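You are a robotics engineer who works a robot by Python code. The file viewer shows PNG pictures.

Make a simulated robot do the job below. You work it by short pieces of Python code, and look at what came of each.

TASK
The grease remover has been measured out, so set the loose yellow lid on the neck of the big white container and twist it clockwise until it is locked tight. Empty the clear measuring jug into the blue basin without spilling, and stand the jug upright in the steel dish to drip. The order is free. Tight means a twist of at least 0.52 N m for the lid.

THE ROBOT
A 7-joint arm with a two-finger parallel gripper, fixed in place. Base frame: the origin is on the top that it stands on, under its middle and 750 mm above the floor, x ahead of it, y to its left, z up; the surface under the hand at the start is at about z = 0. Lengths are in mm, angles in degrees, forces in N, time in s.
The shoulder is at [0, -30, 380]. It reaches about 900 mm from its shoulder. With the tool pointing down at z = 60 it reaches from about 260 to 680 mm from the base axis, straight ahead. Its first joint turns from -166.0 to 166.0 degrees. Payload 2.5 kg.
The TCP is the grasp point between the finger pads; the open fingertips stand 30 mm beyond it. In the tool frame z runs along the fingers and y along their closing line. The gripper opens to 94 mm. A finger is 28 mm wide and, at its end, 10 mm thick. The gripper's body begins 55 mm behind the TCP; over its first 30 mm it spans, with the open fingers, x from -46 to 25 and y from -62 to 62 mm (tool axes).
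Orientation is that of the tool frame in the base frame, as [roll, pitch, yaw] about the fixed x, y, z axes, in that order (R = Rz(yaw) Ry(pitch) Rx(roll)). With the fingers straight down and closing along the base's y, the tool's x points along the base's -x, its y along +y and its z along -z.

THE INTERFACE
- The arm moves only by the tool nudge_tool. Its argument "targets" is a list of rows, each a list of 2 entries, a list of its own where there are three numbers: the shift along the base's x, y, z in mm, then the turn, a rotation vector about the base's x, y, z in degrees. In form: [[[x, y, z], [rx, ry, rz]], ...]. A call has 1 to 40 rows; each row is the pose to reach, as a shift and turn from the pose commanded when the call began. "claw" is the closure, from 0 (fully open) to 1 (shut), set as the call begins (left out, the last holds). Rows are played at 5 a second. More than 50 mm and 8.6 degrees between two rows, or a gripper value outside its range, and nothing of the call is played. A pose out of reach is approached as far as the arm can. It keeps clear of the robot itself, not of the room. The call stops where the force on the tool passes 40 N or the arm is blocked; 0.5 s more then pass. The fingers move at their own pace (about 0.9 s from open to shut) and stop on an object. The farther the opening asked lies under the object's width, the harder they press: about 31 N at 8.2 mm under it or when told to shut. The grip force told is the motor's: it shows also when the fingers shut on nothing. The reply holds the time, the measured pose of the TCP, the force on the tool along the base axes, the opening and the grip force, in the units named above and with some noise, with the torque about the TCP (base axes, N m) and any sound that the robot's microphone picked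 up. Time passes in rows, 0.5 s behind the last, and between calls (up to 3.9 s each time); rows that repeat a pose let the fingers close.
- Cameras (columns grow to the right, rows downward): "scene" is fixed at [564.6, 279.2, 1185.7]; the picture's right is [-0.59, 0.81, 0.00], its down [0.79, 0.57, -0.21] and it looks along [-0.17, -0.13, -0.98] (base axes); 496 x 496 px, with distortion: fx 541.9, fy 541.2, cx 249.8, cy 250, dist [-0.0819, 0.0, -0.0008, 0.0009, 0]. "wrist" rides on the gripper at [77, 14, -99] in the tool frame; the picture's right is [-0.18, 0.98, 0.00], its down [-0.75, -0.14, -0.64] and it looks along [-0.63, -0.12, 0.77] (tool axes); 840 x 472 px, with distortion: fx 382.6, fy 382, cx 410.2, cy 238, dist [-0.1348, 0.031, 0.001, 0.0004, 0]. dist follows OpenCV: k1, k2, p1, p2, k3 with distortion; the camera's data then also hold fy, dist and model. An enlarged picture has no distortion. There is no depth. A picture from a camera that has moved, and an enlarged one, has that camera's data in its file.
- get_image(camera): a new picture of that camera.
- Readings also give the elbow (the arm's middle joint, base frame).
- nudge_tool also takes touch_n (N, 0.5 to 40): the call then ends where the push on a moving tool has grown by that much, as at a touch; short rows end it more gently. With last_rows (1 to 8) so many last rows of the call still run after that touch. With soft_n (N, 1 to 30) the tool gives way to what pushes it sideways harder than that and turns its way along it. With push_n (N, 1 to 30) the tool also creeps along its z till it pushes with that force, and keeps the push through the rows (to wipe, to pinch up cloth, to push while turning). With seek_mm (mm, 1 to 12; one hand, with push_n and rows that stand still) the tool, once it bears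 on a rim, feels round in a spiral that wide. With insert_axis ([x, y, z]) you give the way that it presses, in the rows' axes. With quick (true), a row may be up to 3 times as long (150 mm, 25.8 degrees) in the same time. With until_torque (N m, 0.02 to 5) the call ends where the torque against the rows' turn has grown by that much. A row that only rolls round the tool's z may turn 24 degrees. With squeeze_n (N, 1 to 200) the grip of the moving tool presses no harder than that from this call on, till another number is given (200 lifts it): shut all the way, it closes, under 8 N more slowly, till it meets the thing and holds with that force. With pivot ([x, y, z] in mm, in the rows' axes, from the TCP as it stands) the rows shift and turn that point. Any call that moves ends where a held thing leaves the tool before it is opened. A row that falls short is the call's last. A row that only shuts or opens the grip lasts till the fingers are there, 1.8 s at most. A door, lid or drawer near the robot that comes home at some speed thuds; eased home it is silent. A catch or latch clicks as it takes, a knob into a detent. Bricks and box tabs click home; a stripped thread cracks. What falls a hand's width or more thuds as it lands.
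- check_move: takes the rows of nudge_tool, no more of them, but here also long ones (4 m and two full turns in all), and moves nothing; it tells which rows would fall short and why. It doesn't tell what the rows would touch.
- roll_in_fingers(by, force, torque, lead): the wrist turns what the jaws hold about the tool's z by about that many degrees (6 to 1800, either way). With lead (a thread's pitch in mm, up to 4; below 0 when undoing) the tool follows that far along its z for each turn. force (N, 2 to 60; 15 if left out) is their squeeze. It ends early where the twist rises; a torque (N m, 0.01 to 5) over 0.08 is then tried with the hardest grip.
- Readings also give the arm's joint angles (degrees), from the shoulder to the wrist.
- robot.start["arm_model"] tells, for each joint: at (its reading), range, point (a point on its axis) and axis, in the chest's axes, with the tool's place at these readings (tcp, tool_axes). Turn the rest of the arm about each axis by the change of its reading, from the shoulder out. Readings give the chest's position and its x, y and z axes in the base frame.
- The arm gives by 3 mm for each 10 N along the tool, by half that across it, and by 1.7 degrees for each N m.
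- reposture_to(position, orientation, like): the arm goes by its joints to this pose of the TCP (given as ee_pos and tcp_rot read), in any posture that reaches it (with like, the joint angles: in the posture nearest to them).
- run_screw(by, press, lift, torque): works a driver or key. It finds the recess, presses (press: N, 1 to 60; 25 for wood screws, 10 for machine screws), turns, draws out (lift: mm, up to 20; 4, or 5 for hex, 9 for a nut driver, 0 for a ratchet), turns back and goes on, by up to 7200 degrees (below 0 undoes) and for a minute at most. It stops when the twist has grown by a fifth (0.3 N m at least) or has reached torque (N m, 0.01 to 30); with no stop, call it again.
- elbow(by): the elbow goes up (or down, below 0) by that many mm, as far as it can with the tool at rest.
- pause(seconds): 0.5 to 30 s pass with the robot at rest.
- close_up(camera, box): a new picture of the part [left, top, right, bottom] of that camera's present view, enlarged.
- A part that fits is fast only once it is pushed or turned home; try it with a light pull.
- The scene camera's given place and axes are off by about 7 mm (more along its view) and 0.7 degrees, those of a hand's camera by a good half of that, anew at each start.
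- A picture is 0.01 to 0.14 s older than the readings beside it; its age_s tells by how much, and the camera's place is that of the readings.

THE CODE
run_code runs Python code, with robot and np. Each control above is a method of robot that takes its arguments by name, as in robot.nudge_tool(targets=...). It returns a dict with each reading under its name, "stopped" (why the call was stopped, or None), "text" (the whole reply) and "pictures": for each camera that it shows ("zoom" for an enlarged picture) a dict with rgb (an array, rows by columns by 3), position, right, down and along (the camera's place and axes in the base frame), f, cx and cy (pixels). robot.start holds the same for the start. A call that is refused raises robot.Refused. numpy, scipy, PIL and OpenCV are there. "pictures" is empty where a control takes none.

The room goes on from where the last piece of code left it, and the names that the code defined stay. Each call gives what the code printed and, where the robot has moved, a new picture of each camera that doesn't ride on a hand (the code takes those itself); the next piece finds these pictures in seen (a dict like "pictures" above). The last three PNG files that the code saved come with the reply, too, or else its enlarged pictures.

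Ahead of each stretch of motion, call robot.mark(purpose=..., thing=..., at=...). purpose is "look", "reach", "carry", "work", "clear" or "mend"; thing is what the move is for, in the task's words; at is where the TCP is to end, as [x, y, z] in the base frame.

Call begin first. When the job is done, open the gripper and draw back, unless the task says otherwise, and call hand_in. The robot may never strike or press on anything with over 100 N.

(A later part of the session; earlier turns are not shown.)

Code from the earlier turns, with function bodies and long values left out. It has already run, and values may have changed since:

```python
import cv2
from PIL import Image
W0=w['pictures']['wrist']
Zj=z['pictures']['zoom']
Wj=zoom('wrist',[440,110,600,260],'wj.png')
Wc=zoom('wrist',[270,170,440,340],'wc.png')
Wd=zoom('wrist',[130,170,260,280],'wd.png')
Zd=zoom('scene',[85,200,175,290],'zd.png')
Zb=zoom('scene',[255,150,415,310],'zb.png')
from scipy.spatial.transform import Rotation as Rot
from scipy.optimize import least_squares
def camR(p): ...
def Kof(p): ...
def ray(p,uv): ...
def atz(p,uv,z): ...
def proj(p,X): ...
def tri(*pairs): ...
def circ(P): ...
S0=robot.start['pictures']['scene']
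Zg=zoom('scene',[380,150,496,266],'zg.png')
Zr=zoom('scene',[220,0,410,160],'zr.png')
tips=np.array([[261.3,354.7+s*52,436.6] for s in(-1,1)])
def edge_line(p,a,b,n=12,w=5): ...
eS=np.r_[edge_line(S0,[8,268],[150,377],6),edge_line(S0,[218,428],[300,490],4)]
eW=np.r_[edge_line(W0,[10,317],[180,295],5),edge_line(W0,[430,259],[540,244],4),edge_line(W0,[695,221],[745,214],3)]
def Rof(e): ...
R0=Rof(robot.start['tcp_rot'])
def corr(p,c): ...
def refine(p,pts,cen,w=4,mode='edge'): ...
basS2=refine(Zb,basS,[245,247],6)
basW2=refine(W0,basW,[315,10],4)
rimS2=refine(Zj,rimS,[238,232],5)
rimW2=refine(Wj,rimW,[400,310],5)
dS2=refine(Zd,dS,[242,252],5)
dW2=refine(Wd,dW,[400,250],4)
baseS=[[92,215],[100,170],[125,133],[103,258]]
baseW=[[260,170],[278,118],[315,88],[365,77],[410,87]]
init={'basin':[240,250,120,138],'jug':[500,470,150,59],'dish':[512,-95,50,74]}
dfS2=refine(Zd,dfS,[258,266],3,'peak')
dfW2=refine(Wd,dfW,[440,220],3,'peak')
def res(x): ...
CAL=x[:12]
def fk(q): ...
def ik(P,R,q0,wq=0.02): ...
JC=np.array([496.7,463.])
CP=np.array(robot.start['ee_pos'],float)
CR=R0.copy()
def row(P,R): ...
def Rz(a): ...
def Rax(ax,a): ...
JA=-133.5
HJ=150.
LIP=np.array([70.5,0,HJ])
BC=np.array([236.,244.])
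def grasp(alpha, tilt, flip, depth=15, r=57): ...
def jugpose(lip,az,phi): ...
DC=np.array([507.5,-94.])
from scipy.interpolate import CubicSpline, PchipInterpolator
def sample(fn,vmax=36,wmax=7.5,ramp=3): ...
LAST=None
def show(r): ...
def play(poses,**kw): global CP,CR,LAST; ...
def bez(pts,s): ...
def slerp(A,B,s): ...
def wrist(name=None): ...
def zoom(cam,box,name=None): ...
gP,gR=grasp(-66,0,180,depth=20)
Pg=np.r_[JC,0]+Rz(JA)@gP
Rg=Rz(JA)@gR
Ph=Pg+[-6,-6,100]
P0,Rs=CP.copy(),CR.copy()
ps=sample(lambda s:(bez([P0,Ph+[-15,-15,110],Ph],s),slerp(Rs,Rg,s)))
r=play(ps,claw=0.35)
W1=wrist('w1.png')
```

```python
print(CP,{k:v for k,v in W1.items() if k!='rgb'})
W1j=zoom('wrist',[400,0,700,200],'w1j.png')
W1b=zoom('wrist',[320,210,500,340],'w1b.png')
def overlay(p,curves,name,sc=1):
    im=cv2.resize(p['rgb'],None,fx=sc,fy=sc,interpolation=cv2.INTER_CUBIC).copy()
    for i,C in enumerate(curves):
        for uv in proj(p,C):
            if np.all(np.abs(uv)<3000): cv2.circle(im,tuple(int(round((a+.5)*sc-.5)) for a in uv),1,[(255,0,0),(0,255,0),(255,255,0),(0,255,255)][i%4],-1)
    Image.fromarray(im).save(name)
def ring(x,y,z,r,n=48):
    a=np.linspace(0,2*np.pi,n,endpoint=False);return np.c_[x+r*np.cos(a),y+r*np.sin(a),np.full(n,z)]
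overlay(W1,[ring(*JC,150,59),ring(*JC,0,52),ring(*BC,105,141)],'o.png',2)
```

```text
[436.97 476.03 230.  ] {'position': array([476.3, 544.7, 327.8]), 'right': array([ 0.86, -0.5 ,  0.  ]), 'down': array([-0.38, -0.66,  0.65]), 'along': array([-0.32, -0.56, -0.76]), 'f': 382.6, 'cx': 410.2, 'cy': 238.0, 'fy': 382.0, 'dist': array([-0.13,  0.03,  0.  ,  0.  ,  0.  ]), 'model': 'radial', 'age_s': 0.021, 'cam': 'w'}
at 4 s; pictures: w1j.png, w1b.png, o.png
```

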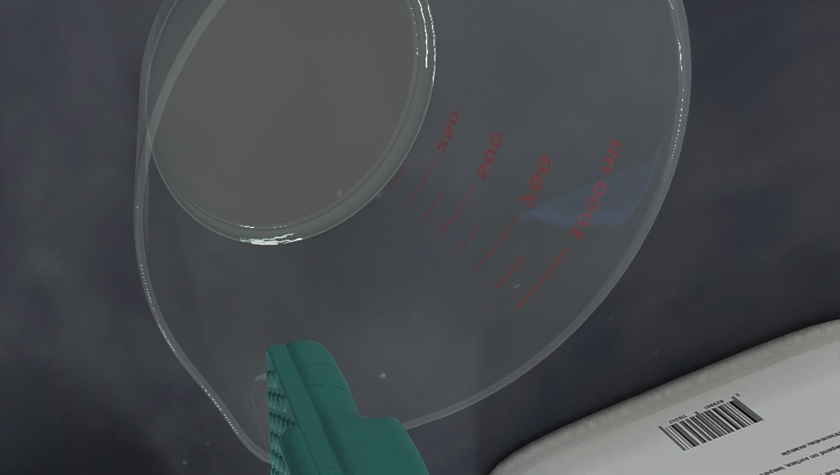

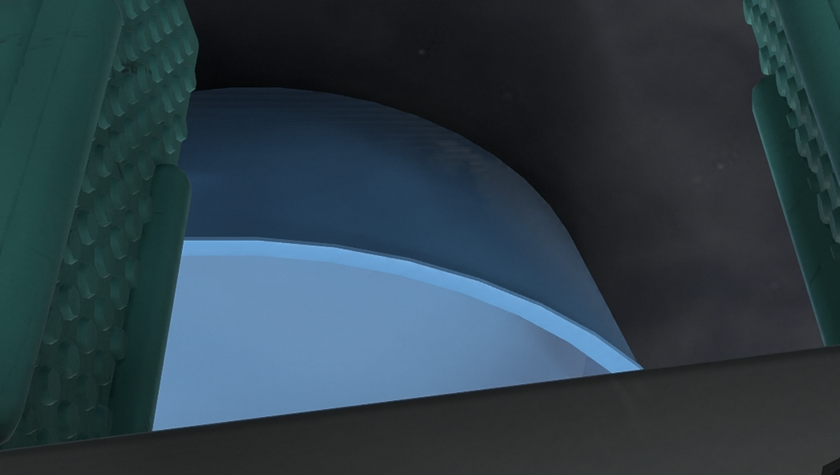

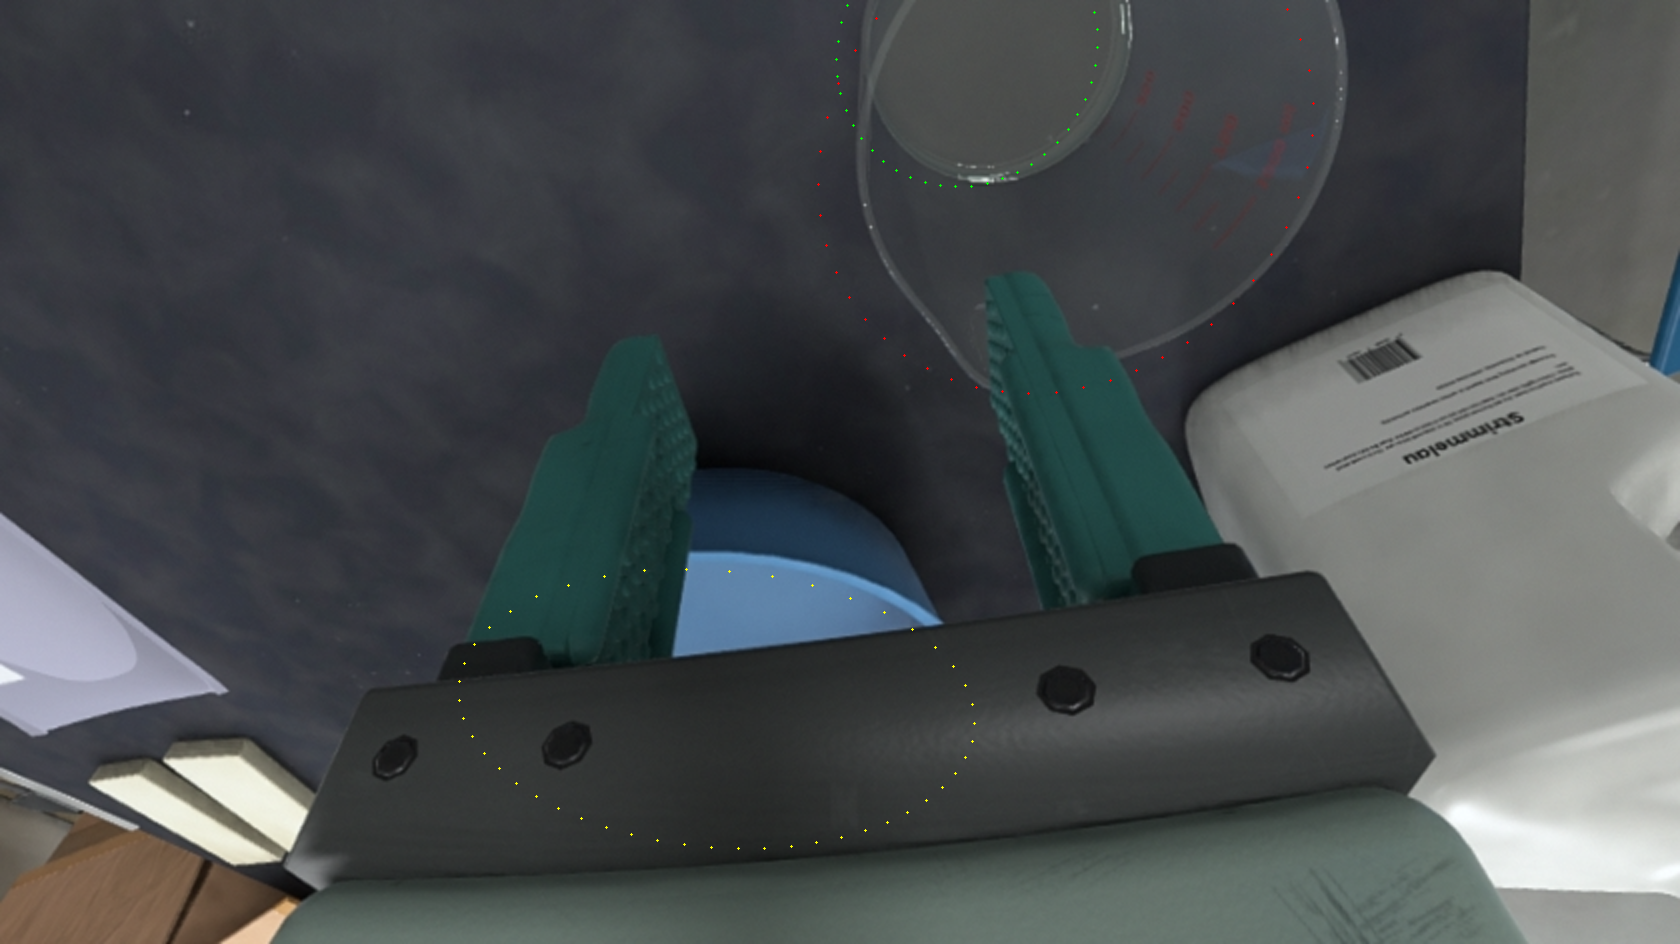

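```python
rim1=refine(W1j,[[691,60],[683,150],[660,215],[625,280],[580,335],[520,380],[450,413],[205,6],[170,62],[148,125]],[420,130],4)
bas1=refine(W1b,[[190,240],[260,240],[335,247],[410,261],[480,281],[540,306],[595,336],[630,362]],[250,700],4)
e1=edge_line(W1,[764,10],[761,128],4)
print(atz(W1j,[[382,376],[339,193]],0),atz(corr(Zj,CAL),[[75,180],[97,250],[168,37]],0),atz(W1,e1,0))
circles={'basin':[(Zb,basS2),(W0,basW2),(W1b,bas1)],'jug':[(Zj,rimS2),(Wj,rimW2),(W1j,rim1)],'dish':[(Zd,dS2),(Wd,dW2)]}
def corr(p,c):
    s=p['cam']=='s';e=c[:6] if s else c[6:12]
    R=camR(p);q=dict(p);q['position']=p['position']+R@e[:3]
    R2=R@Rot.from_rotvec(np.radians(e[3:])).as_matrix()
    q['right'],q['down'],q['along']=R2.T
    if len(c)>12:
        k=1+c[12 if s else 13]/100;q['f']=p['f']*k;q['fy']=p.get('fy',p['f'])*k
    return q
def res(x):
    c=x[:14];r=[c[:2]/4,c[2:3]/8,c[3:6]/0.45,c[6:9]/2.5,c[9:12]/0.27,c[12:14]/FS]
    for i,k in enumerate(circles):
        v=x[14+4*i:18+4*i]
        for p,pts in circles[k]:
            r.append((np.linalg.norm(atz(corr(p,c),pts,v[2])[:,:2]-v[:2],axis=1)-v[3])/0.5)
    d=x[22:26];e=x[26:]
    r.append((atz(corr(Zd,c),[258,266],e[0])[:2]-d[:2])/0.6);r.append((atz(corr(Wd,c),[440,220],e[0])[:2]-d[:2])/1.2)
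    for p,pts,s in ((S0,eS,0.6),(W0,eW[[0,1,2,3,4,6,7,8]],1.5),(W1,e1,0.7)):
        P=atz(corr(p,c),pts,e[3]);r.append((P[:,0]-e[1]-e[2]*P[:,1]/1000)/s)
    r.append(((proj(corr(Zg,c),tips)-[[48,250],[311,423]])/5).ravel())
    r.append([e[3]/3])
    return np.concatenate(r)
for FS in (0.01,0.7):
    x0=np.r_[np.zeros(14),sum(init.values(),[]),3,710,0,0]
    sol=least_squares(res,x0);x=sol.x;CAL=x[:14]
    sd=np.sqrt(np.diag(np.linalg.inv(sol.jac.T@sol.jac)))
    print('cost',sol.cost,x[:14],sd[:14]);print(np.c_[x[14:26].reshape(3,4),sd[14:26].reshape(3,4)],x[26:],sd[26:])
    print(atz(corr(W1j,CAL),[[382,376],[339,193]],x[-1]),atz(corr(Zj,CAL),[[75,180],[97,250]],x[-1]),atz(corr(Wj,CAL),[[252,214],[107,204]],x[-1]))
print(res(x))
```

```text
[[505.87 330.48   0.  ]
 [514.81 417.72   0.  ]] [[517.5  408.8    0.  ]
 [540.22 438.07   0.  ]
 [427.2  407.61   0.  ]] [[712.69 371.45   0.  ]
 [712.24 337.2    0.  ]
 [711.82 298.35   0.  ]
 [711.36 254.13   0.  ]]
cost 49.44501613395885 [ -2.24 -10.59  -2.91  -0.64  -0.79   0.36  -2.6    3.99  -6.63   0.02   0.54   0.25   0.    -0.  ] [2.49 2.65 2.54 0.14 0.14 0.2  0.82 1.43 1.34 0.09 0.14 0.16 0.01 0.01]
[[ 244.4   242.54  105.19  141.7     0.69    0.8     1.81    0.35]
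 [ 507.94  464.94  152.83   59.77    0.53    0.64    1.85    0.24]
 [ 520.07 -101.26   48.77   75.17    1.67    1.49    1.98    0.23]] [ 18.69 722.32  -1.85   0.23] [2.24 1.56 3.68 2.07]
[[508.58 325.71   0.23]
 [517.46 415.42   0.23]] [[530.88 410.07   0.23]
 [553.88 439.79   0.23]] [[534.73 409.11   0.23]
 [512.78 328.95   0.23]]
cost 43.426870472534226 [-0.82 -9.05 -6.21 -0.45 -0.94  0.4  -3.11  3.07 -4.73  0.01  0.51  0.2  -0.39 -1.02] [2.52 2.69 5.04 0.15 0.15 0.2  0.84 1.48 1.5  0.09 0.15 0.16 0.52 0.3 ]
[[ 242.11  241.    103.11  142.99    0.98    0.93    1.96    0.53]
 [ 508.03  465.33  150.94   60.17    0.53    0.65    1.97    0.27]
 [ 520.02 -106.31   46.98   75.98    1.69    2.18    2.05    0.34]] [ 16.71 724.06  -2.42  -1.21] [2.32 1.71 3.68 2.11]
[[509.05 326.25  -1.21]
 [517.75 416.41  -1.21]] [[531.13 409.34  -1.21]
 [554.29 439.24  -1.21]] [[533.75 409.17  -1.21]
 [511.7  328.36  -1.21]]
[-0.21 -2.26 -0.78 -1.01 -2.08  0.9  -1.24  1.23 -1.89  0.02  1.88  0.74 -0.55 -1.46 -0.4   0.08  0.81 -0.07  0.43 -0.7  -0.09 -0.24  0.27 -0.37
 -0.51 -0.34 -0.58  0.01  0.55 -0.05  0.06  0.24  0.4   0.16 -0.1   0.16  0.16  0.16  0.12  0.18  0.   -0.35 -0.41  0.17  0.15  0.28  0.19  0.26
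  0.1   0.23  0.33  0.31  0.27 -0.15  0.1  -0.34 -0.49 -0.79 -0.39 -0.65 -0.83 -0.23  4.93 -1.62 -1.72  0.01 -0.28  0.55 -0.19  0.15 -0.15 -0.41
 -0.31 -0.32 -0.22 -0.07 -0.02 -0.58 -0.44 -0.32 -0.66 -0.32  0.17  0.36  0.97  0.63 -0.6  -0.22  0.93  1.04  0.56  0.42  0.07  0.16  0.03 -0.23
 -0.02 -0.06  0.03  0.21  0.12  0.03 -0.22 -0.06  0.19  0.39 -0.06 -0.03 -0.3  -0.28  0.73 -0.19 -1.37  0.17  0.12  0.12  0.12  1.76 -1.91  0.25
 -3.01 -0.4 ]
at 4 s; pictures: none, as the robot has not moved
```

```python
circles['jug'][1]=(Wj,rimW2[:6])
for FS in (0.7,0.01):
    sol=least_squares(res,x0,loss='soft_l1',f_scale=1.5);x=sol.x;CAL=x[:14]
    print('cost',sol.cost,x[:14]);print(x[14:26].reshape(3,4),x[26:])
J=x[18:22];cW1j=corr(W1j,CAL)
def polar(P,c):
    d=np.atleast_2d(P)[:,:2]-c[:2];return np.c_[(np.degrees(np.arctan2(d[:,1],d[:,0]))-JA+180)%360-180,np.linalg.norm(d,axis=1)].T
print(polar(atz(cW1j,[[205,6],[170,62],[148,125],[135,200],[137,270],[160,335],[195,392],[235,448],[258,467]],J[2]),J))
print(polar(atz(corr(Zj,CAL),[[310,122],[280,103],[250,87],[225,74],[205,70],[185,78],[170,98],[150,125],[128,155]],J[2]),J))
print('handle',polar(atz(corr(Zj,CAL),[[258,445],[301,436]],J[2]-15),J))
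for z in (0,10,20): print(z,polar(atz(cW1j,[[160,2],[143,50],[436,50],[410,150],[350,215],[270,246],[190,215]],z),J))
print('base',polar(atz(corr(Zj,CAL),baseS,0),J),polar(atz(corr(Wj,CAL),baseW,0),J))
print('dish outer',[ (z,circ(atz(corr(Wd,CAL),[[320,110],[350,101],[390,98],[440,107],[500,132],[550,170],[580,215]],z))) for z in (0,10,20)])
print('dish floor',[ (z,circ(atz(corr(Wd,CAL),dfW2,z)),circ(atz(corr(Zd,CAL),dfS2,z))) for z in (0,10,20)])
```

```text
cost 29.08103618457412 [-1.28 -7.21 -5.89 -0.39 -0.9   0.42 -2.92  3.08 -4.92  0.02  0.5   0.22 -0.25 -0.81]
[[ 242.55  241.37  103.19  142.75]
 [ 508.25  465.28  150.45   60.16]
 [ 519.86 -105.37   46.97   75.82]] [ 16.76 723.41  -1.94  -1.04]
cost 31.65652067652306 [-2.85 -7.4  -2.33 -0.48 -0.76  0.39 -2.43  3.8  -6.29  0.03  0.51  0.27  0.   -0.  ]
[[ 244.37  242.68  104.86  141.71]
 [ 508.21  464.9   151.9    59.84]
 [ 519.72 -101.19   48.53   75.15]] [ 18.47 721.74  -1.3    0.25]
[[-115.56 -104.93  -93.45  -78.81  -63.66  -46.85  -29.12  -11.49   -4.16]
 [  60.22   60.25   59.52   59.24   59.71   59.75   61.83   69.41   72.72]]
[[-48.25 -32.77 -18.74  -8.61  -1.24   6.89  15.58  29.33  46.08]
 [ 59.34  60.16  63.75  69.17  71.97  70.65  64.9   59.92  58.91]]
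handle [[ 173.99 -174.16]
 [  98.49   98.32]]
0 [[-106.91  -89.37  114.18   82.29   53.33   20.86  -16.86]
 [  50.48   50.25   59.52   61.83   61.02   59.85   54.04]]
10 [[-107.29  -90.62  116.2    83.04   52.76   18.96  -19.74]
 [  51.6    51.16   56.03   57.46   56.62   56.22   52.15]]
20 [[-107.65  -91.82  118.5    83.92   52.09   16.81  -22.83]
 [  52.72   52.1    52.61   53.1    52.23   52.66   50.4 ]]
base [[ 84.11  56.07  27.78 109.92]
 [ 49.56  48.32  48.88  51.41]] [[ 42.66   4.48 -25.55 -58.43 -89.83]
 [ 49.15  47.76  46.63  45.77  47.69]]
dish outer [(0, (array([ 531.49, -117.91]), np.float64(67.64), np.float64(0.23))), (10, (array([ 525.4 , -109.46]), np.float64(66.46), np.float64(0.23))), (20, (array([ 519.32, -101.01]), np.float64(65.28), np.float64(0.22)))]
dish floor [(0, (array([ 531.75, -118.05]), np.float64(65.1), np.float64(0.2)), (array([ 519.92, -107.94]), np.float64(63.4), np.float64(0.49))), (10, (array([ 525.66, -109.6 ]), np.float64(63.96), np.float64(0.2)), (array([ 520.26, -104.74]), np.float64(62.87), np.float64(0.49))), (20, (array([ 519.57, -101.15]), np.float64(62.83), np.float64(0.19)), (array([ 520.61, -101.54]), np.float64(62.34), np.float64(0.48)))]
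at 4 s; pictures: none, as the robot has not moved
```

```python
JC=np.array([508.2,465.0]);HJ=151.;LIP=np.array([72,0,HJ]);BC=np.array([244.,242.]);DC=np.array([519.7,-102.])
AL=-66
gP,gR=grasp(AL,1,180,depth=20,r=57.2)
gR=Rax(Rz(AL)[:,1],2.8)@gR
print(gR[:,2],Rz(AL)[:,0])
Pg=np.r_[JC,0]+Rz(JA)@gP;Rg=Rz(JA)@gR
P0,Rs=CP.copy(),CR.copy()
ps=sample(lambda s:(bez([P0,Pg+[0,0,55],Pg],s),slerp(Rs,Rg,min(1,1.5*s))),vmax=22)
c=robot.check_move(targets=[row(*p) for p in ps])['text'];print(len(ps),c,Pg,Rot.from_matrix(Rg).as_euler('xyz',degrees=True))
assert c.startswith('every')
r=play(ps,claw=0.65)
W2=wrist('w2.png')
```

```text
[-0.04  0.04 -1.  ] [ 0.41 -0.91 -0.  ]
8 every row is in reach [454.28 484.09 131.  ] [177.2   -1.    70.55]
{'clock': 6.2, 'stopped': None, 'ee_pos': [454.1, 484.6, 130.9], 'tcp_rot': [177.1, -1.0, 70.5], 'force': [0.3, -0.2, -0.4], 'moment': [-0.01, -0.02, 0.02], 'opening': 33.0, 'grasp_force': 0.1, 'joint angles': [-54.5, 78.3, -18.8, 34.8, 17.5, 66.6, 153.5]}
["joints allow a turn about the tool's z of: [20.0, -340.0]"]
at 6 s; pictures: scene, w2.png
```

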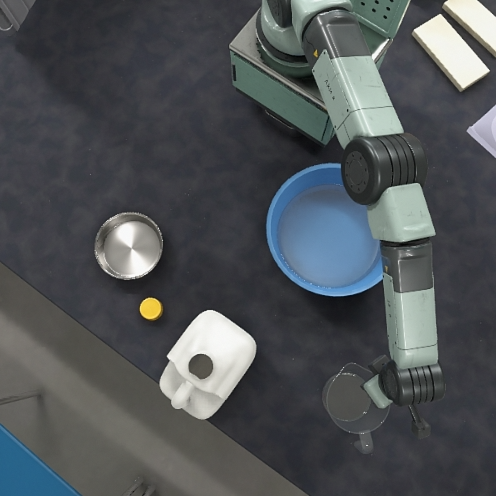

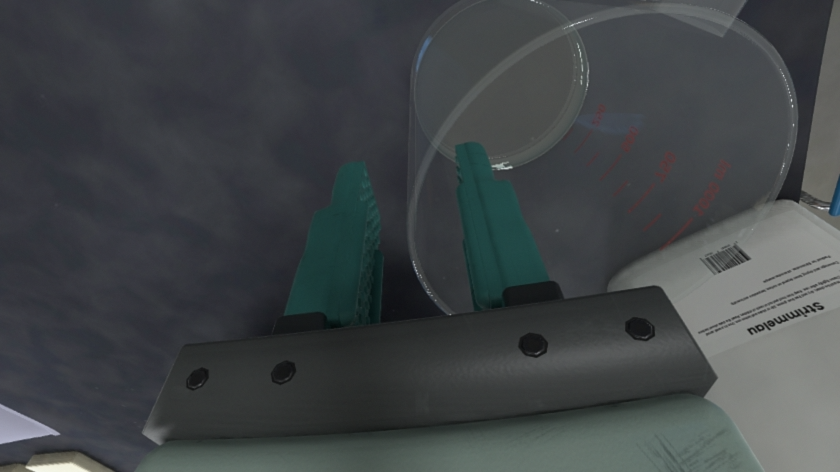

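```python
rim2=refine(W2,[[407,235],[411,195],[424,158],[450,118],[485,75],[525,44],[600,12],[770,46],[790,76],[798,120],[793,160],[412,272]],[600,190],4)
for z in (148,151,154): print(z,circ(atz(W2,rim2,z)),circ(atz(corr(W2,CAL),rim2,z)))
Rm=Rof(LAST['tcp_rot']);Pm=np.array(LAST['ee_pos'])
ft=np.array([Pm+Rm@[sx*14,s*16.5,z] for s in(-1,1) for sx in(-1,1) for z in(30,15,0,-15,-30)])
overlay(W2,[ring(*JC,151,60,100),ft],'o.png',2)
overlay(corr(W2,CAL),[ring(*JC,151,60,100),ft],'o2.png',2)
```

```text
148 (array([507.67, 469.17]), np.float64(56.06), np.float64(0.27)) (array([508.78, 463.01]), np.float64(61.6), np.float64(0.26))
151 (array([506.94, 472.19]), np.float64(54.02), np.float64(0.26)) (array([508.  , 466.07]), np.float64(59.54), np.float64(0.25))
154 (array([506.2 , 475.22]), np.float64(51.97), np.float64(0.25)) (array([507.22, 469.14]), np.float64(57.48), np.float64(0.24))
at 6 s; pictures: o.png, o2.png
```

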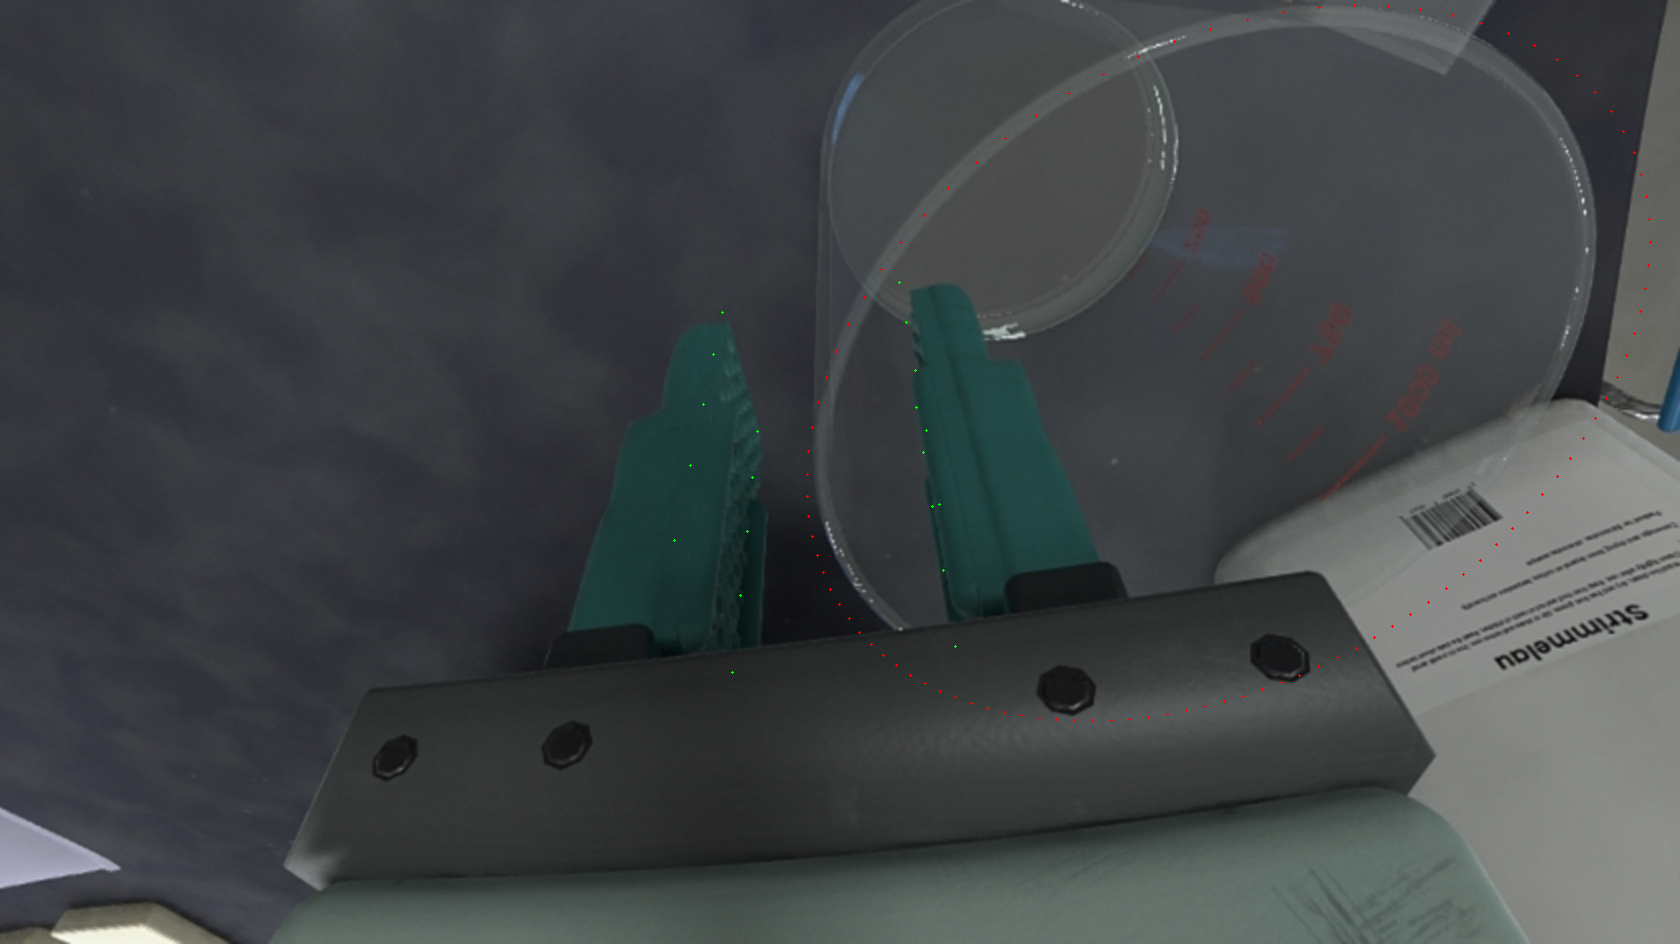

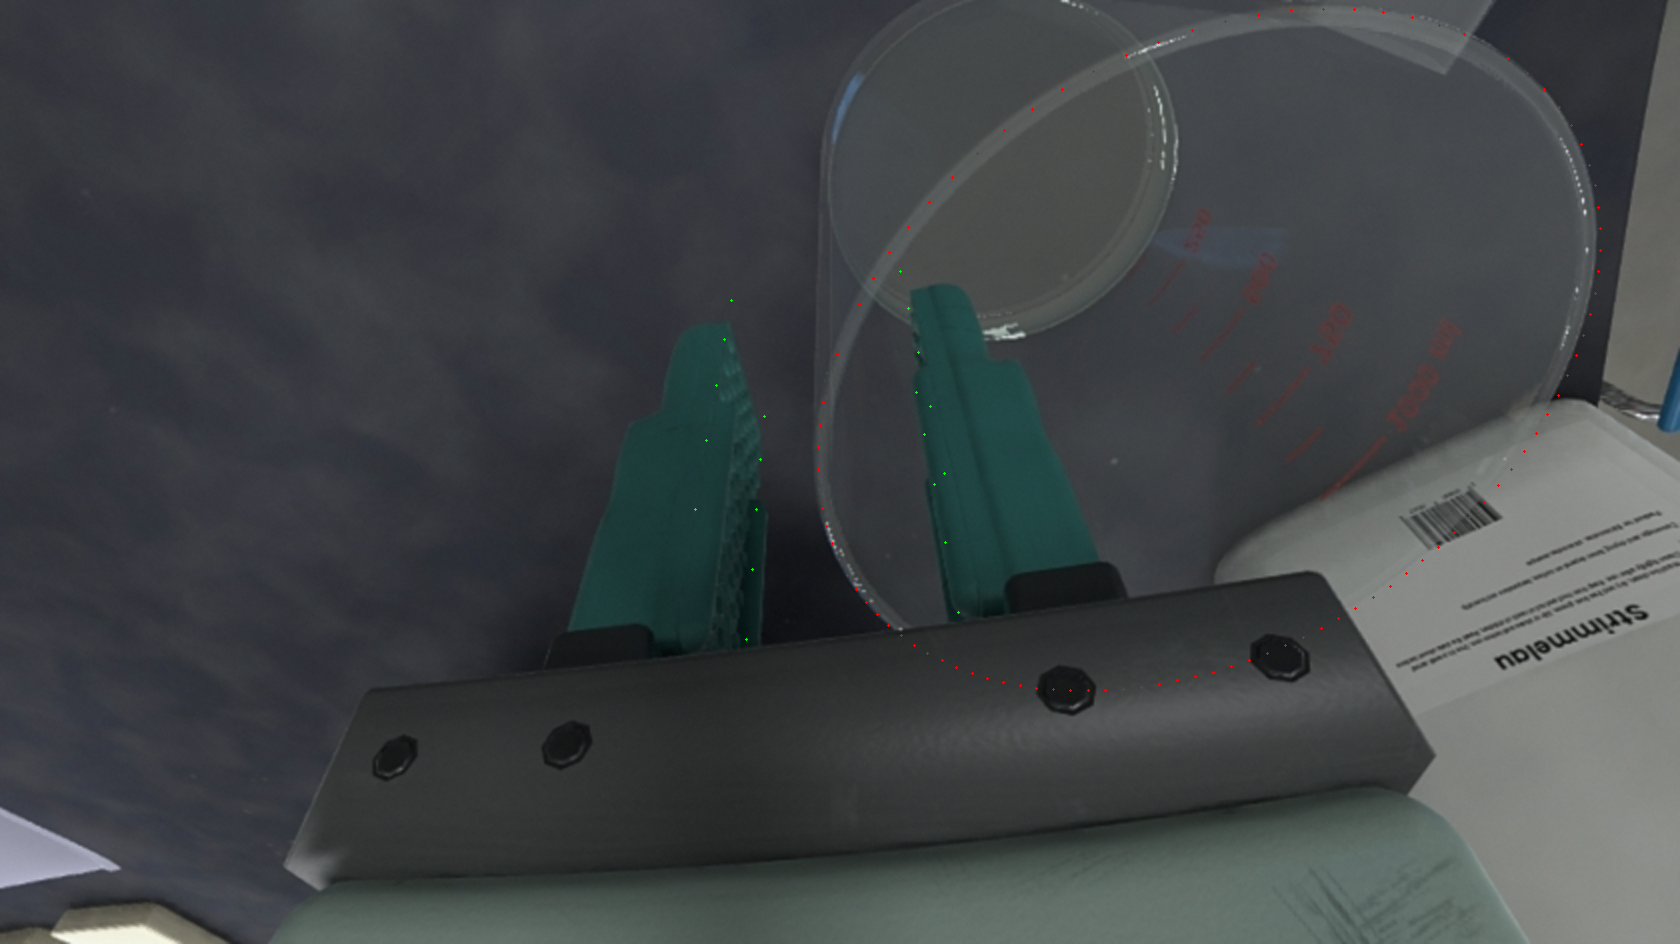

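```python
r=play([(CP,CR)],claw=1.0)
W3=wrist()
overlay(corr(W3,CAL),[ring(*JC,151,60,100)],'o2.png',1)
```

```text
{'clock': 7.0, 'stopped': None, 'ee_pos': [454.4, 484.7, 131.1], 'tcp_rot': [176.7, -0.9, 70.6], 'force': [1.3, -0.4, 0.1], 'moment': [-0.11, -0.21, 0.06], 'opening': 7.5, 'grasp_force': 31.2, 'joint angles': [-54.7, 78.2, -19.1, 35.0, 17.3, 66.4, 153.6]}
['mean force: [0.27, 0.21, 0.55]', "joints allow a turn about the tool's z of: [20.0, -340.0]"]
at 7 s; pictures: scene, o2.png
```

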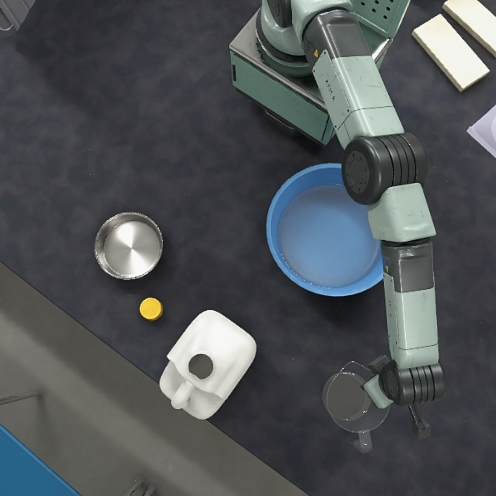

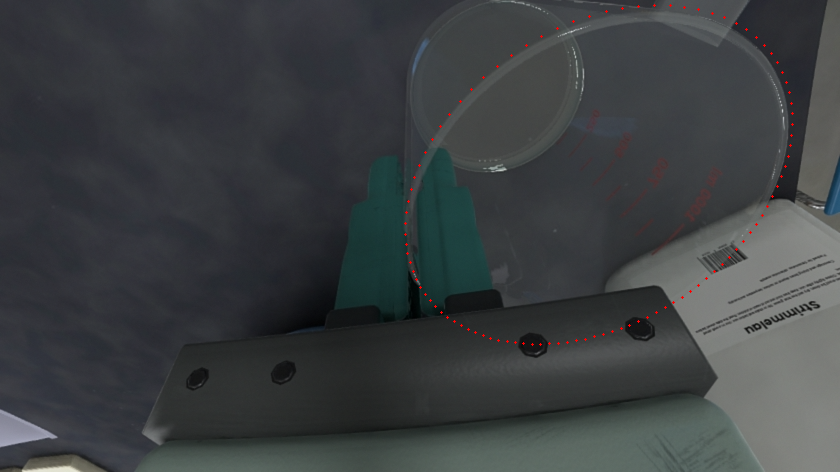

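```python
jugpts=np.r_[np.concatenate([ring(0,0,z,50+10*z/151,24) for z in np.linspace(0,151,8)]),[[72,0,151]],[[-100,0,z] for z in range(20,151,15)]]
def box(xr,yr,zr,n=4): return np.array([[a,b,c] for a in np.linspace(*xr,n) for b in np.linspace(*yr,n) for c in np.linspace(*zr,n)])
handpts=np.r_[box((-27,27),(-64,64),(-55,-130)),box((-60,-25),(-20,20),(-55,-130),3),box((25,105),(-15,45),(-75,-135),3),np.concatenate([ring(0,0,z,55,16) for z in range(-130,-265,-22)])]
def dist_basin(X):
    r=np.linalg.norm(X[:,:2]-BC,axis=1);a=np.array([112,0.]);b=np.array([139,105.]);p=np.c_[r,X[:,2]]
    t=np.clip((p-a)@(b-a)/((b-a)@(b-a)),0,1);return np.linalg.norm(p-a-t[:,None]*(b-a),axis=1)-3
def dist_box(X,lo,hi): return np.linalg.norm(np.maximum(0,np.maximum(np.array(lo)-X,X-np.array(hi))),axis=1)
def clear(ps,withjug=True):
    o=[]
    for P,R in ps:
        H=P+handpts@R.T;Rj=R@gR.T;Jp=P+(jugpts-gP)@Rj.T;X=np.r_[H,Jp] if withjug else H
        o.append([dist_basin(H).min(),dist_basin(Jp).min(),dist_box(X,[525,125,0],[725,285,310]).min(),dist_box(X,[-110,-130,0],[105,130,260]).min(),Jp[:,2].min()])
    return np.array(o).round()
def tool(lip,az,phi):
    o,Rj=jugpose(lip,az,phi);return o+Rj@gP,Rj@gR
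def ss(s,a,b):
    t=np.clip((s-a)/(b-a),0,1);return t*t*(3-2*t)
AZ=JA+97;d=Rz(AZ)[:2,0];L=BC-d*20+np.array([0.65,0.76])*18
lip0=np.r_[JC,0]+Rz(JA)@LIP
def carry(s):
    return tool(bez([lip0,lip0+[-5,-5,170],np.r_[L+[60,60],345],np.r_[L,300],np.r_[L,218]],s),JA+97*ss(s,0.03,0.85),50*ss(s,0.45,1.12)/ss(1,0.45,1.12))
pc=sample(carry,vmax=30,wmax=6.5)
print(len(pc));print(clear(pc).T)
zl=PchipInterpolator([50,65,76,88,98,107],[218,180,157,153,170,195])
pp=[tool(np.r_[L,zl(f)],AZ,f) for f in (55,60,65,70,75,80,85,90,95,100,104,107)]
print(clear(pp).T)
print(robot.check_move(targets=[row(*p) for p in pc[::2]+pp])['text'])
q=np.array(LAST['joint angles'])
for p in pc[::2]+pp[::2]:
    q,e=ik(*p,q);print(q.round(),round(e,1),fk(q)[2][3].round(),fk(q)[2][5].round())
```

```text
27
[[142. 150. 161. 175. 186. 195. 203. 209. 214. 219. 224. 228. 231. 234. 236. 238. 239. 239. 238. 232. 220. 207. 191. 172. 157. 145. 138.]
 [142. 146. 144. 136. 124. 111.  97.  84.  73.  62.  54.  49.  48.  49.  50.  50.  50.  51.  51.  51.  51.  49.  45.  41.  37.  34.  31.]
 [121. 120. 119. 118. 119. 121. 125. 130. 136. 144. 153. 162. 172. 183. 195. 206. 218. 229. 240. 250. 248. 243. 231. 206. 185. 171. 164.]
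 [429. 428. 425. 414. 400. 384. 367. 347. 326. 307. 287. 268. 250. 232. 215. 199. 184. 168. 152. 137. 123. 109.  97.  85.  77.  73.  72.]
 [  7.  22.  43.  69.  91. 107. 121. 131. 139. 145. 150. 153. 155. 157. 158. 158. 157. 156. 156. 155. 154. 153. 151. 149. 145. 141. 138.]]
[[124. 110.  98.  85.  73.  61.  46.  34.  30.  28.  26.  25.]
 [ 32.  35.  37.  36.  38.  46.  56.  66.  85. 105. 122. 135.]
 [144. 131. 122. 114. 107. 102.  97.  94.  92.  92.  91.  92.]
 [ 72.  74.  76.  79.  81.  84.  86.  89.  92.  94.  96.  97.]
 [136. 135. 136. 136. 140. 150. 153. 154. 163. 175. 186. 195.]]
every row is in reach
[-55.  77. -19.  36.  18.  67. 153.] 0.0 [221. 260. 427.] [443. 484. 343.]
[-56.  72. -19.  41.  17.  67. 152.] 0.0 [213. 259. 461.] [438. 480. 379.]
[-58.  61. -18.  55.  15.  64. 145.] 0.0 [188. 251. 526.] [411. 467. 426.]
[-60.  52. -16.  68.  13.  59. 136.] 0.0 [162. 234. 579.] [376. 448. 456.]
[-62.  44. -14.  80.  10.  54. 127.] 0.0 [141. 212. 619.] [340. 426. 474.]
[-62.  37. -11.  90.   8.  50. 118.] 0.0 [124. 187. 650.] [307. 402. 485.]
[-61.  31.  -8. 100.   5.  46. 109.] 0.0 [111. 161. 674.] [277. 375. 491.]
[-59.  26.  -4. 109.   5.  42.  97.] 0.0 [102. 132. 694.] [252. 341. 494.]
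[-52.  21.   2. 118.  10.  37.  81.] 0.0 [ 99. 100. 710.] [239. 300. 493.]
[-42.  18.  10. 125.  21.  35.  59.] 0.0 [104.  72. 718.] [238. 259. 486.]
[-31.  18.  16. 129.  34.  38.  35.] 0.0 [119.  53. 718.] [250. 220. 470.]
[-21.  22.  20. 132.  45.  44.  16.] 0.0 [152.  43. 707.] [270. 185. 439.]
[-14.  29.  22. 133.  51.  47.   4.] 0.0 [199.  35. 683.] [288. 159. 394.]
[-12.  34.  22. 133.  52.  49.  -1.] 0.0 [225.  33. 664.] [296. 151. 368.]
[-10.  39.  23. 131.  53.  51.  -4.] 0.0 [250.  28. 644.] [307. 144. 344.]
[ -7.  48.  23. 128.  52.  57.  -9.] 0.0 [291.  18. 600.] [325. 130. 296.]
[ -4.  57.  23. 124.  51.  63. -11.] 0.0 [324.   6. 551.] [339. 120. 246.]
[ -2.  63.  23. 120.  49.  71. -11.] 0.0 [342.  -6. 515.] [349. 112. 211.]
[  1.  67.  24. 117.  48.  79. -11.] 0.0 [351. -18. 489.] [355. 108. 188.]
[  3.  69.  26. 116.  48.  86.  -9.] 0.0 [355. -29. 478.] [356. 107. 181.]
at 7 s; pictures: scene
```

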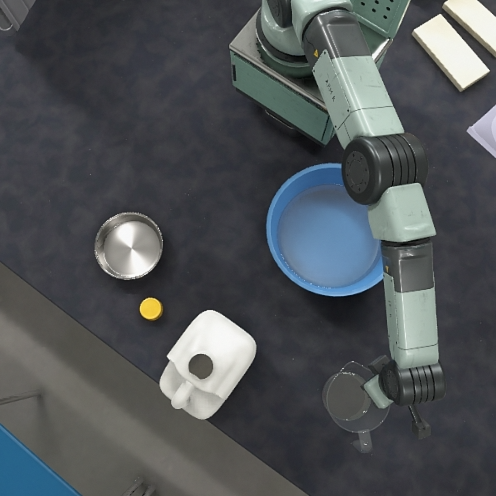

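```python
robot.mark(purpose='carry',thing='clear measuring jug',at=list(map(float,carry(1)[0])))
S1=0.08
r=play(sample(lambda s:carry(s*S1),vmax=25))
W4=wrist()
def jug_now(r=None):
    r=r or LAST;Rm=Rof(r['tcp_rot']);Pm=np.array(r['ee_pos']);Rj=Rm@gR.T;return Pm-Rj@gP,Rj
o,Rj=jug_now()
overlay(corr(W4,CAL),[o+ring(0,0,151,60,100)@Rj.T,o+ring(0,0,0,50,50)@Rj.T],'o2.png',2)
```

```text
{'clock': 8.5, 'stopped': None, 'ee_pos': [443.7, 480.6, 179.5], 'tcp_rot': [177.4, -1.0, 71.5], 'force': [-0.4, -0.4, -2.5], 'moment': [0.05, 0.14, 0.0], 'opening': 7.3, 'grasp_force': 31.4, 'joint angles': [-55.9, 70.6, -18.8, 42.8, 17.1, 66.7, 151.5]}
["joints allow a turn about the tool's z of: [20.0, -350.0]"]
at 8 s; pictures: scene, o2.png
```

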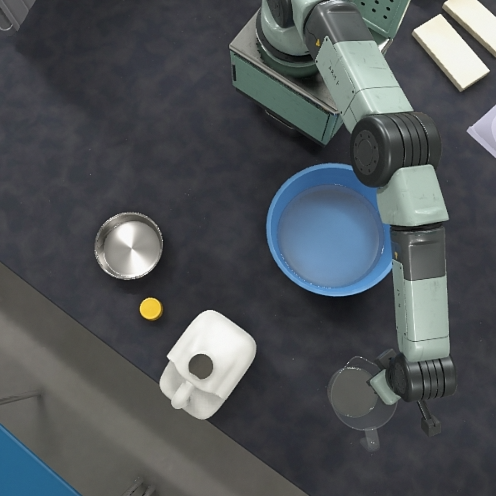

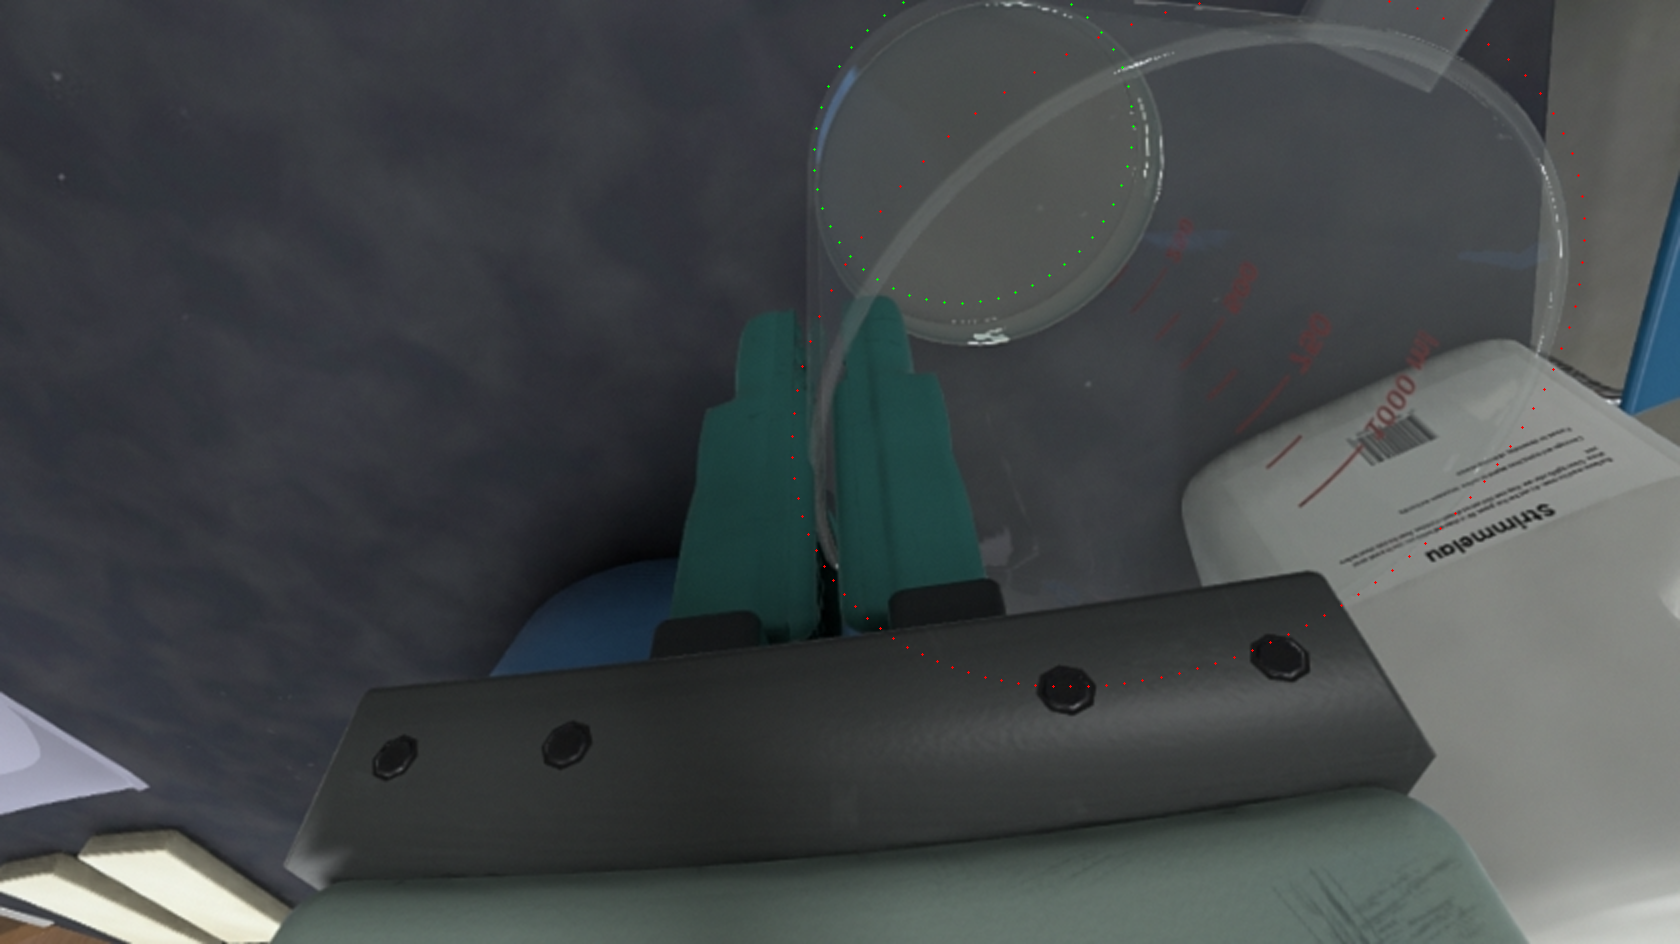

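```python
pc=sample(lambda s:carry(S1+s*(1-S1)),vmax=30,wmax=6.5)
c=robot.check_move(targets=[row(*p) for p in pc])['text'];print(len(pc),c);assert c.startswith('every')
r=play(pc)
W5=wrist()
o,Rj=jug_now()
overlay(corr(W5,CAL),[o+ring(0,0,151,60,100)@Rj.T,o+ring(0,0,0,50,50)@Rj.T,ring(*BC,105,141.7,100)],'o2.png',2)
Z5=zoom('scene',[250,130,450,330],'z5.png')
```

```text
25 every row is in reach
{'clock': 13.9, 'stopped': None, 'ee_pos': [169.9, 253.6, 240.5], 'tcp_rot': [150.9, -45.0, 178.8], 'force': [0.7, -0.2, -2.7], 'moment': [-0.26, -0.1, -0.05], 'opening': 7.3, 'grasp_force': 31.3, 'joint angles': [-12.0, 34.1, 22.6, 132.8, 52.4, 48.1, -0.8]}
["joints allow a turn about the tool's z of: [180.0, -290.0]"]
at 14 s; pictures: scene, o2.png, z5.png
```

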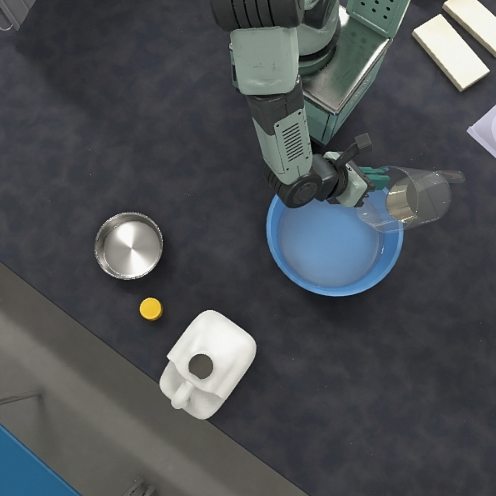

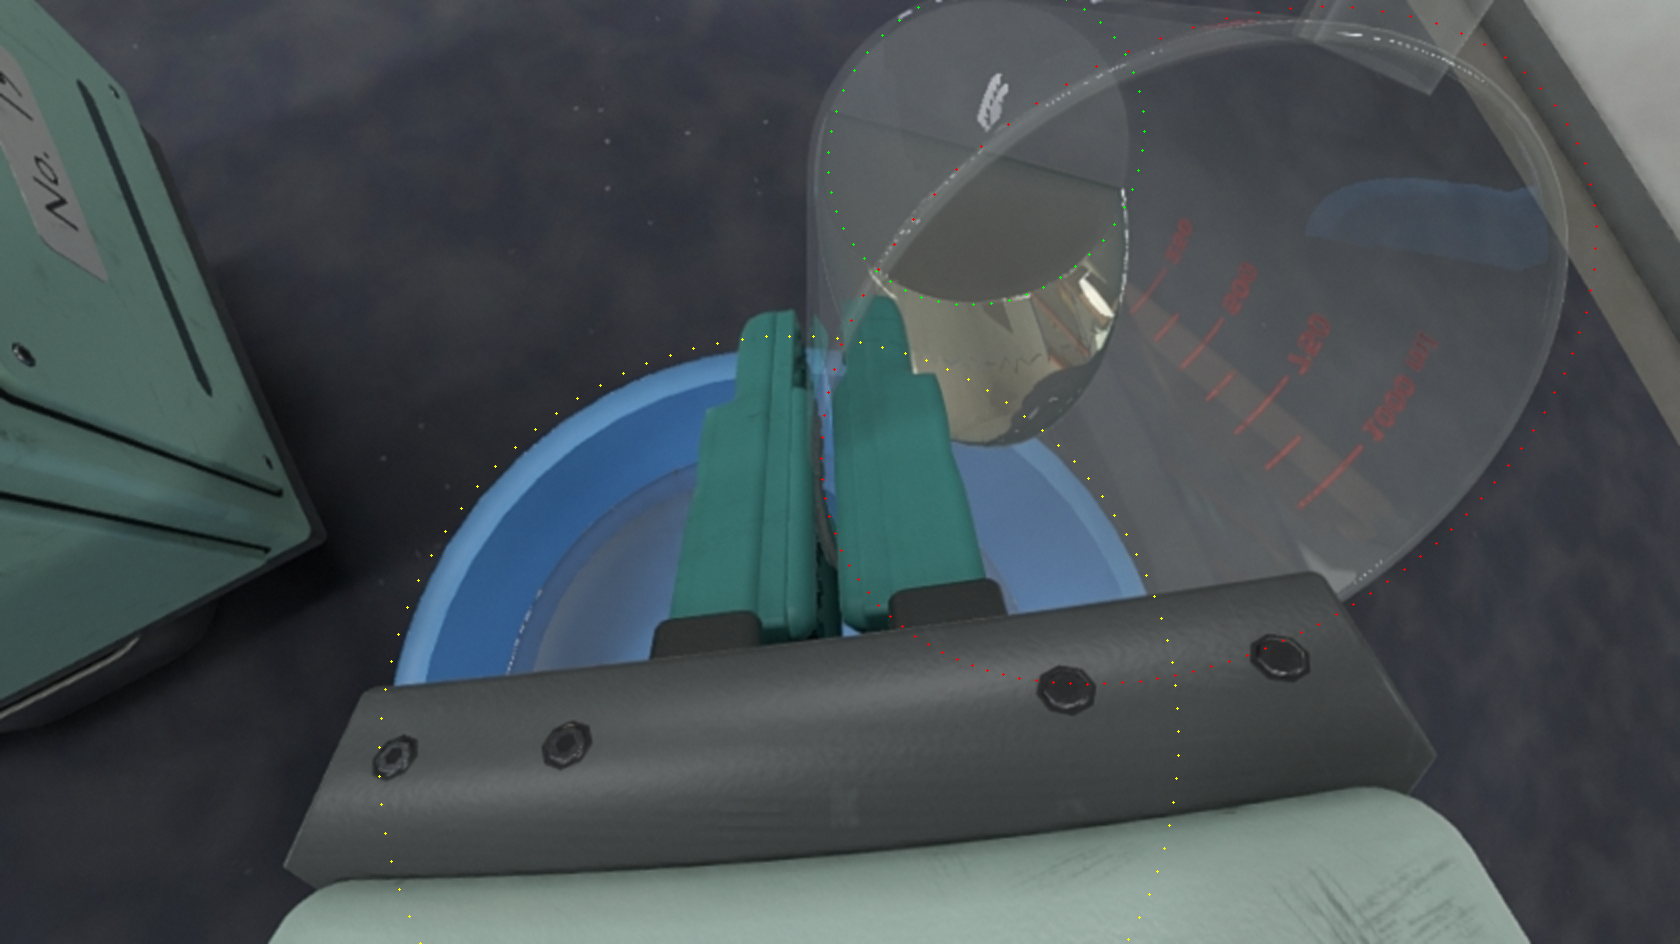

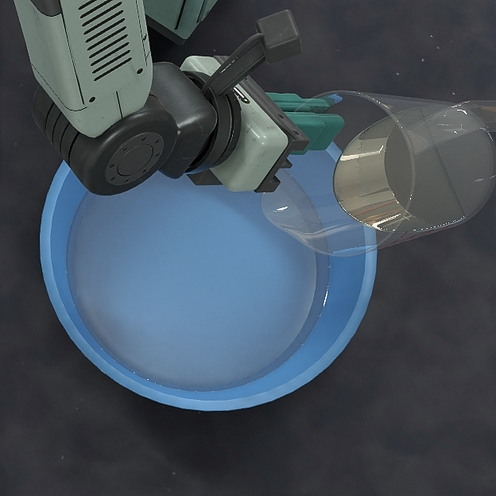

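```python
phis=np.r_[52,55.5,59.5,63,66,68,np.linspace(69.5,91,17),93,95.5,98,101,103.5,105.5,107,[107]*5]
pp=[tool(np.r_[L,zl(f)],AZ,f) for f in phis]
c=robot.check_move(targets=[row(*p) for p in pp])['text'];print(len(pp),c);assert c.startswith('every')
robot.mark(purpose='work',thing='clear measuring jug',at=list(map(float,pp[-1][0])))
r=play(pp)
W6=wrist('w6.png')
Z6=zoom('scene',[250,130,450,330],'z6.png')
```

```text
35 every row is in reach
{'clock': 21.0, 'stopped': None, 'ee_pos': [203.1, 229.5, 246.2], 'tcp_rot': [49.1, -60.2, -91.6], 'force': [0.2, -0.5, -2.8], 'moment': [-0.12, 0.0, 0.03], 'opening': 7.1, 'grasp_force': 31.0, 'joint angles': [2.7, 69.8, 26.7, 116.1, 48.8, 88.1, -9.1]}
['mean force: [-0.09, -0.09, -1.65]', "joints allow a turn about the tool's z of: [200.0, -220.0]"]
at 22 s; pictures: scene, w6.png, z6.png
```

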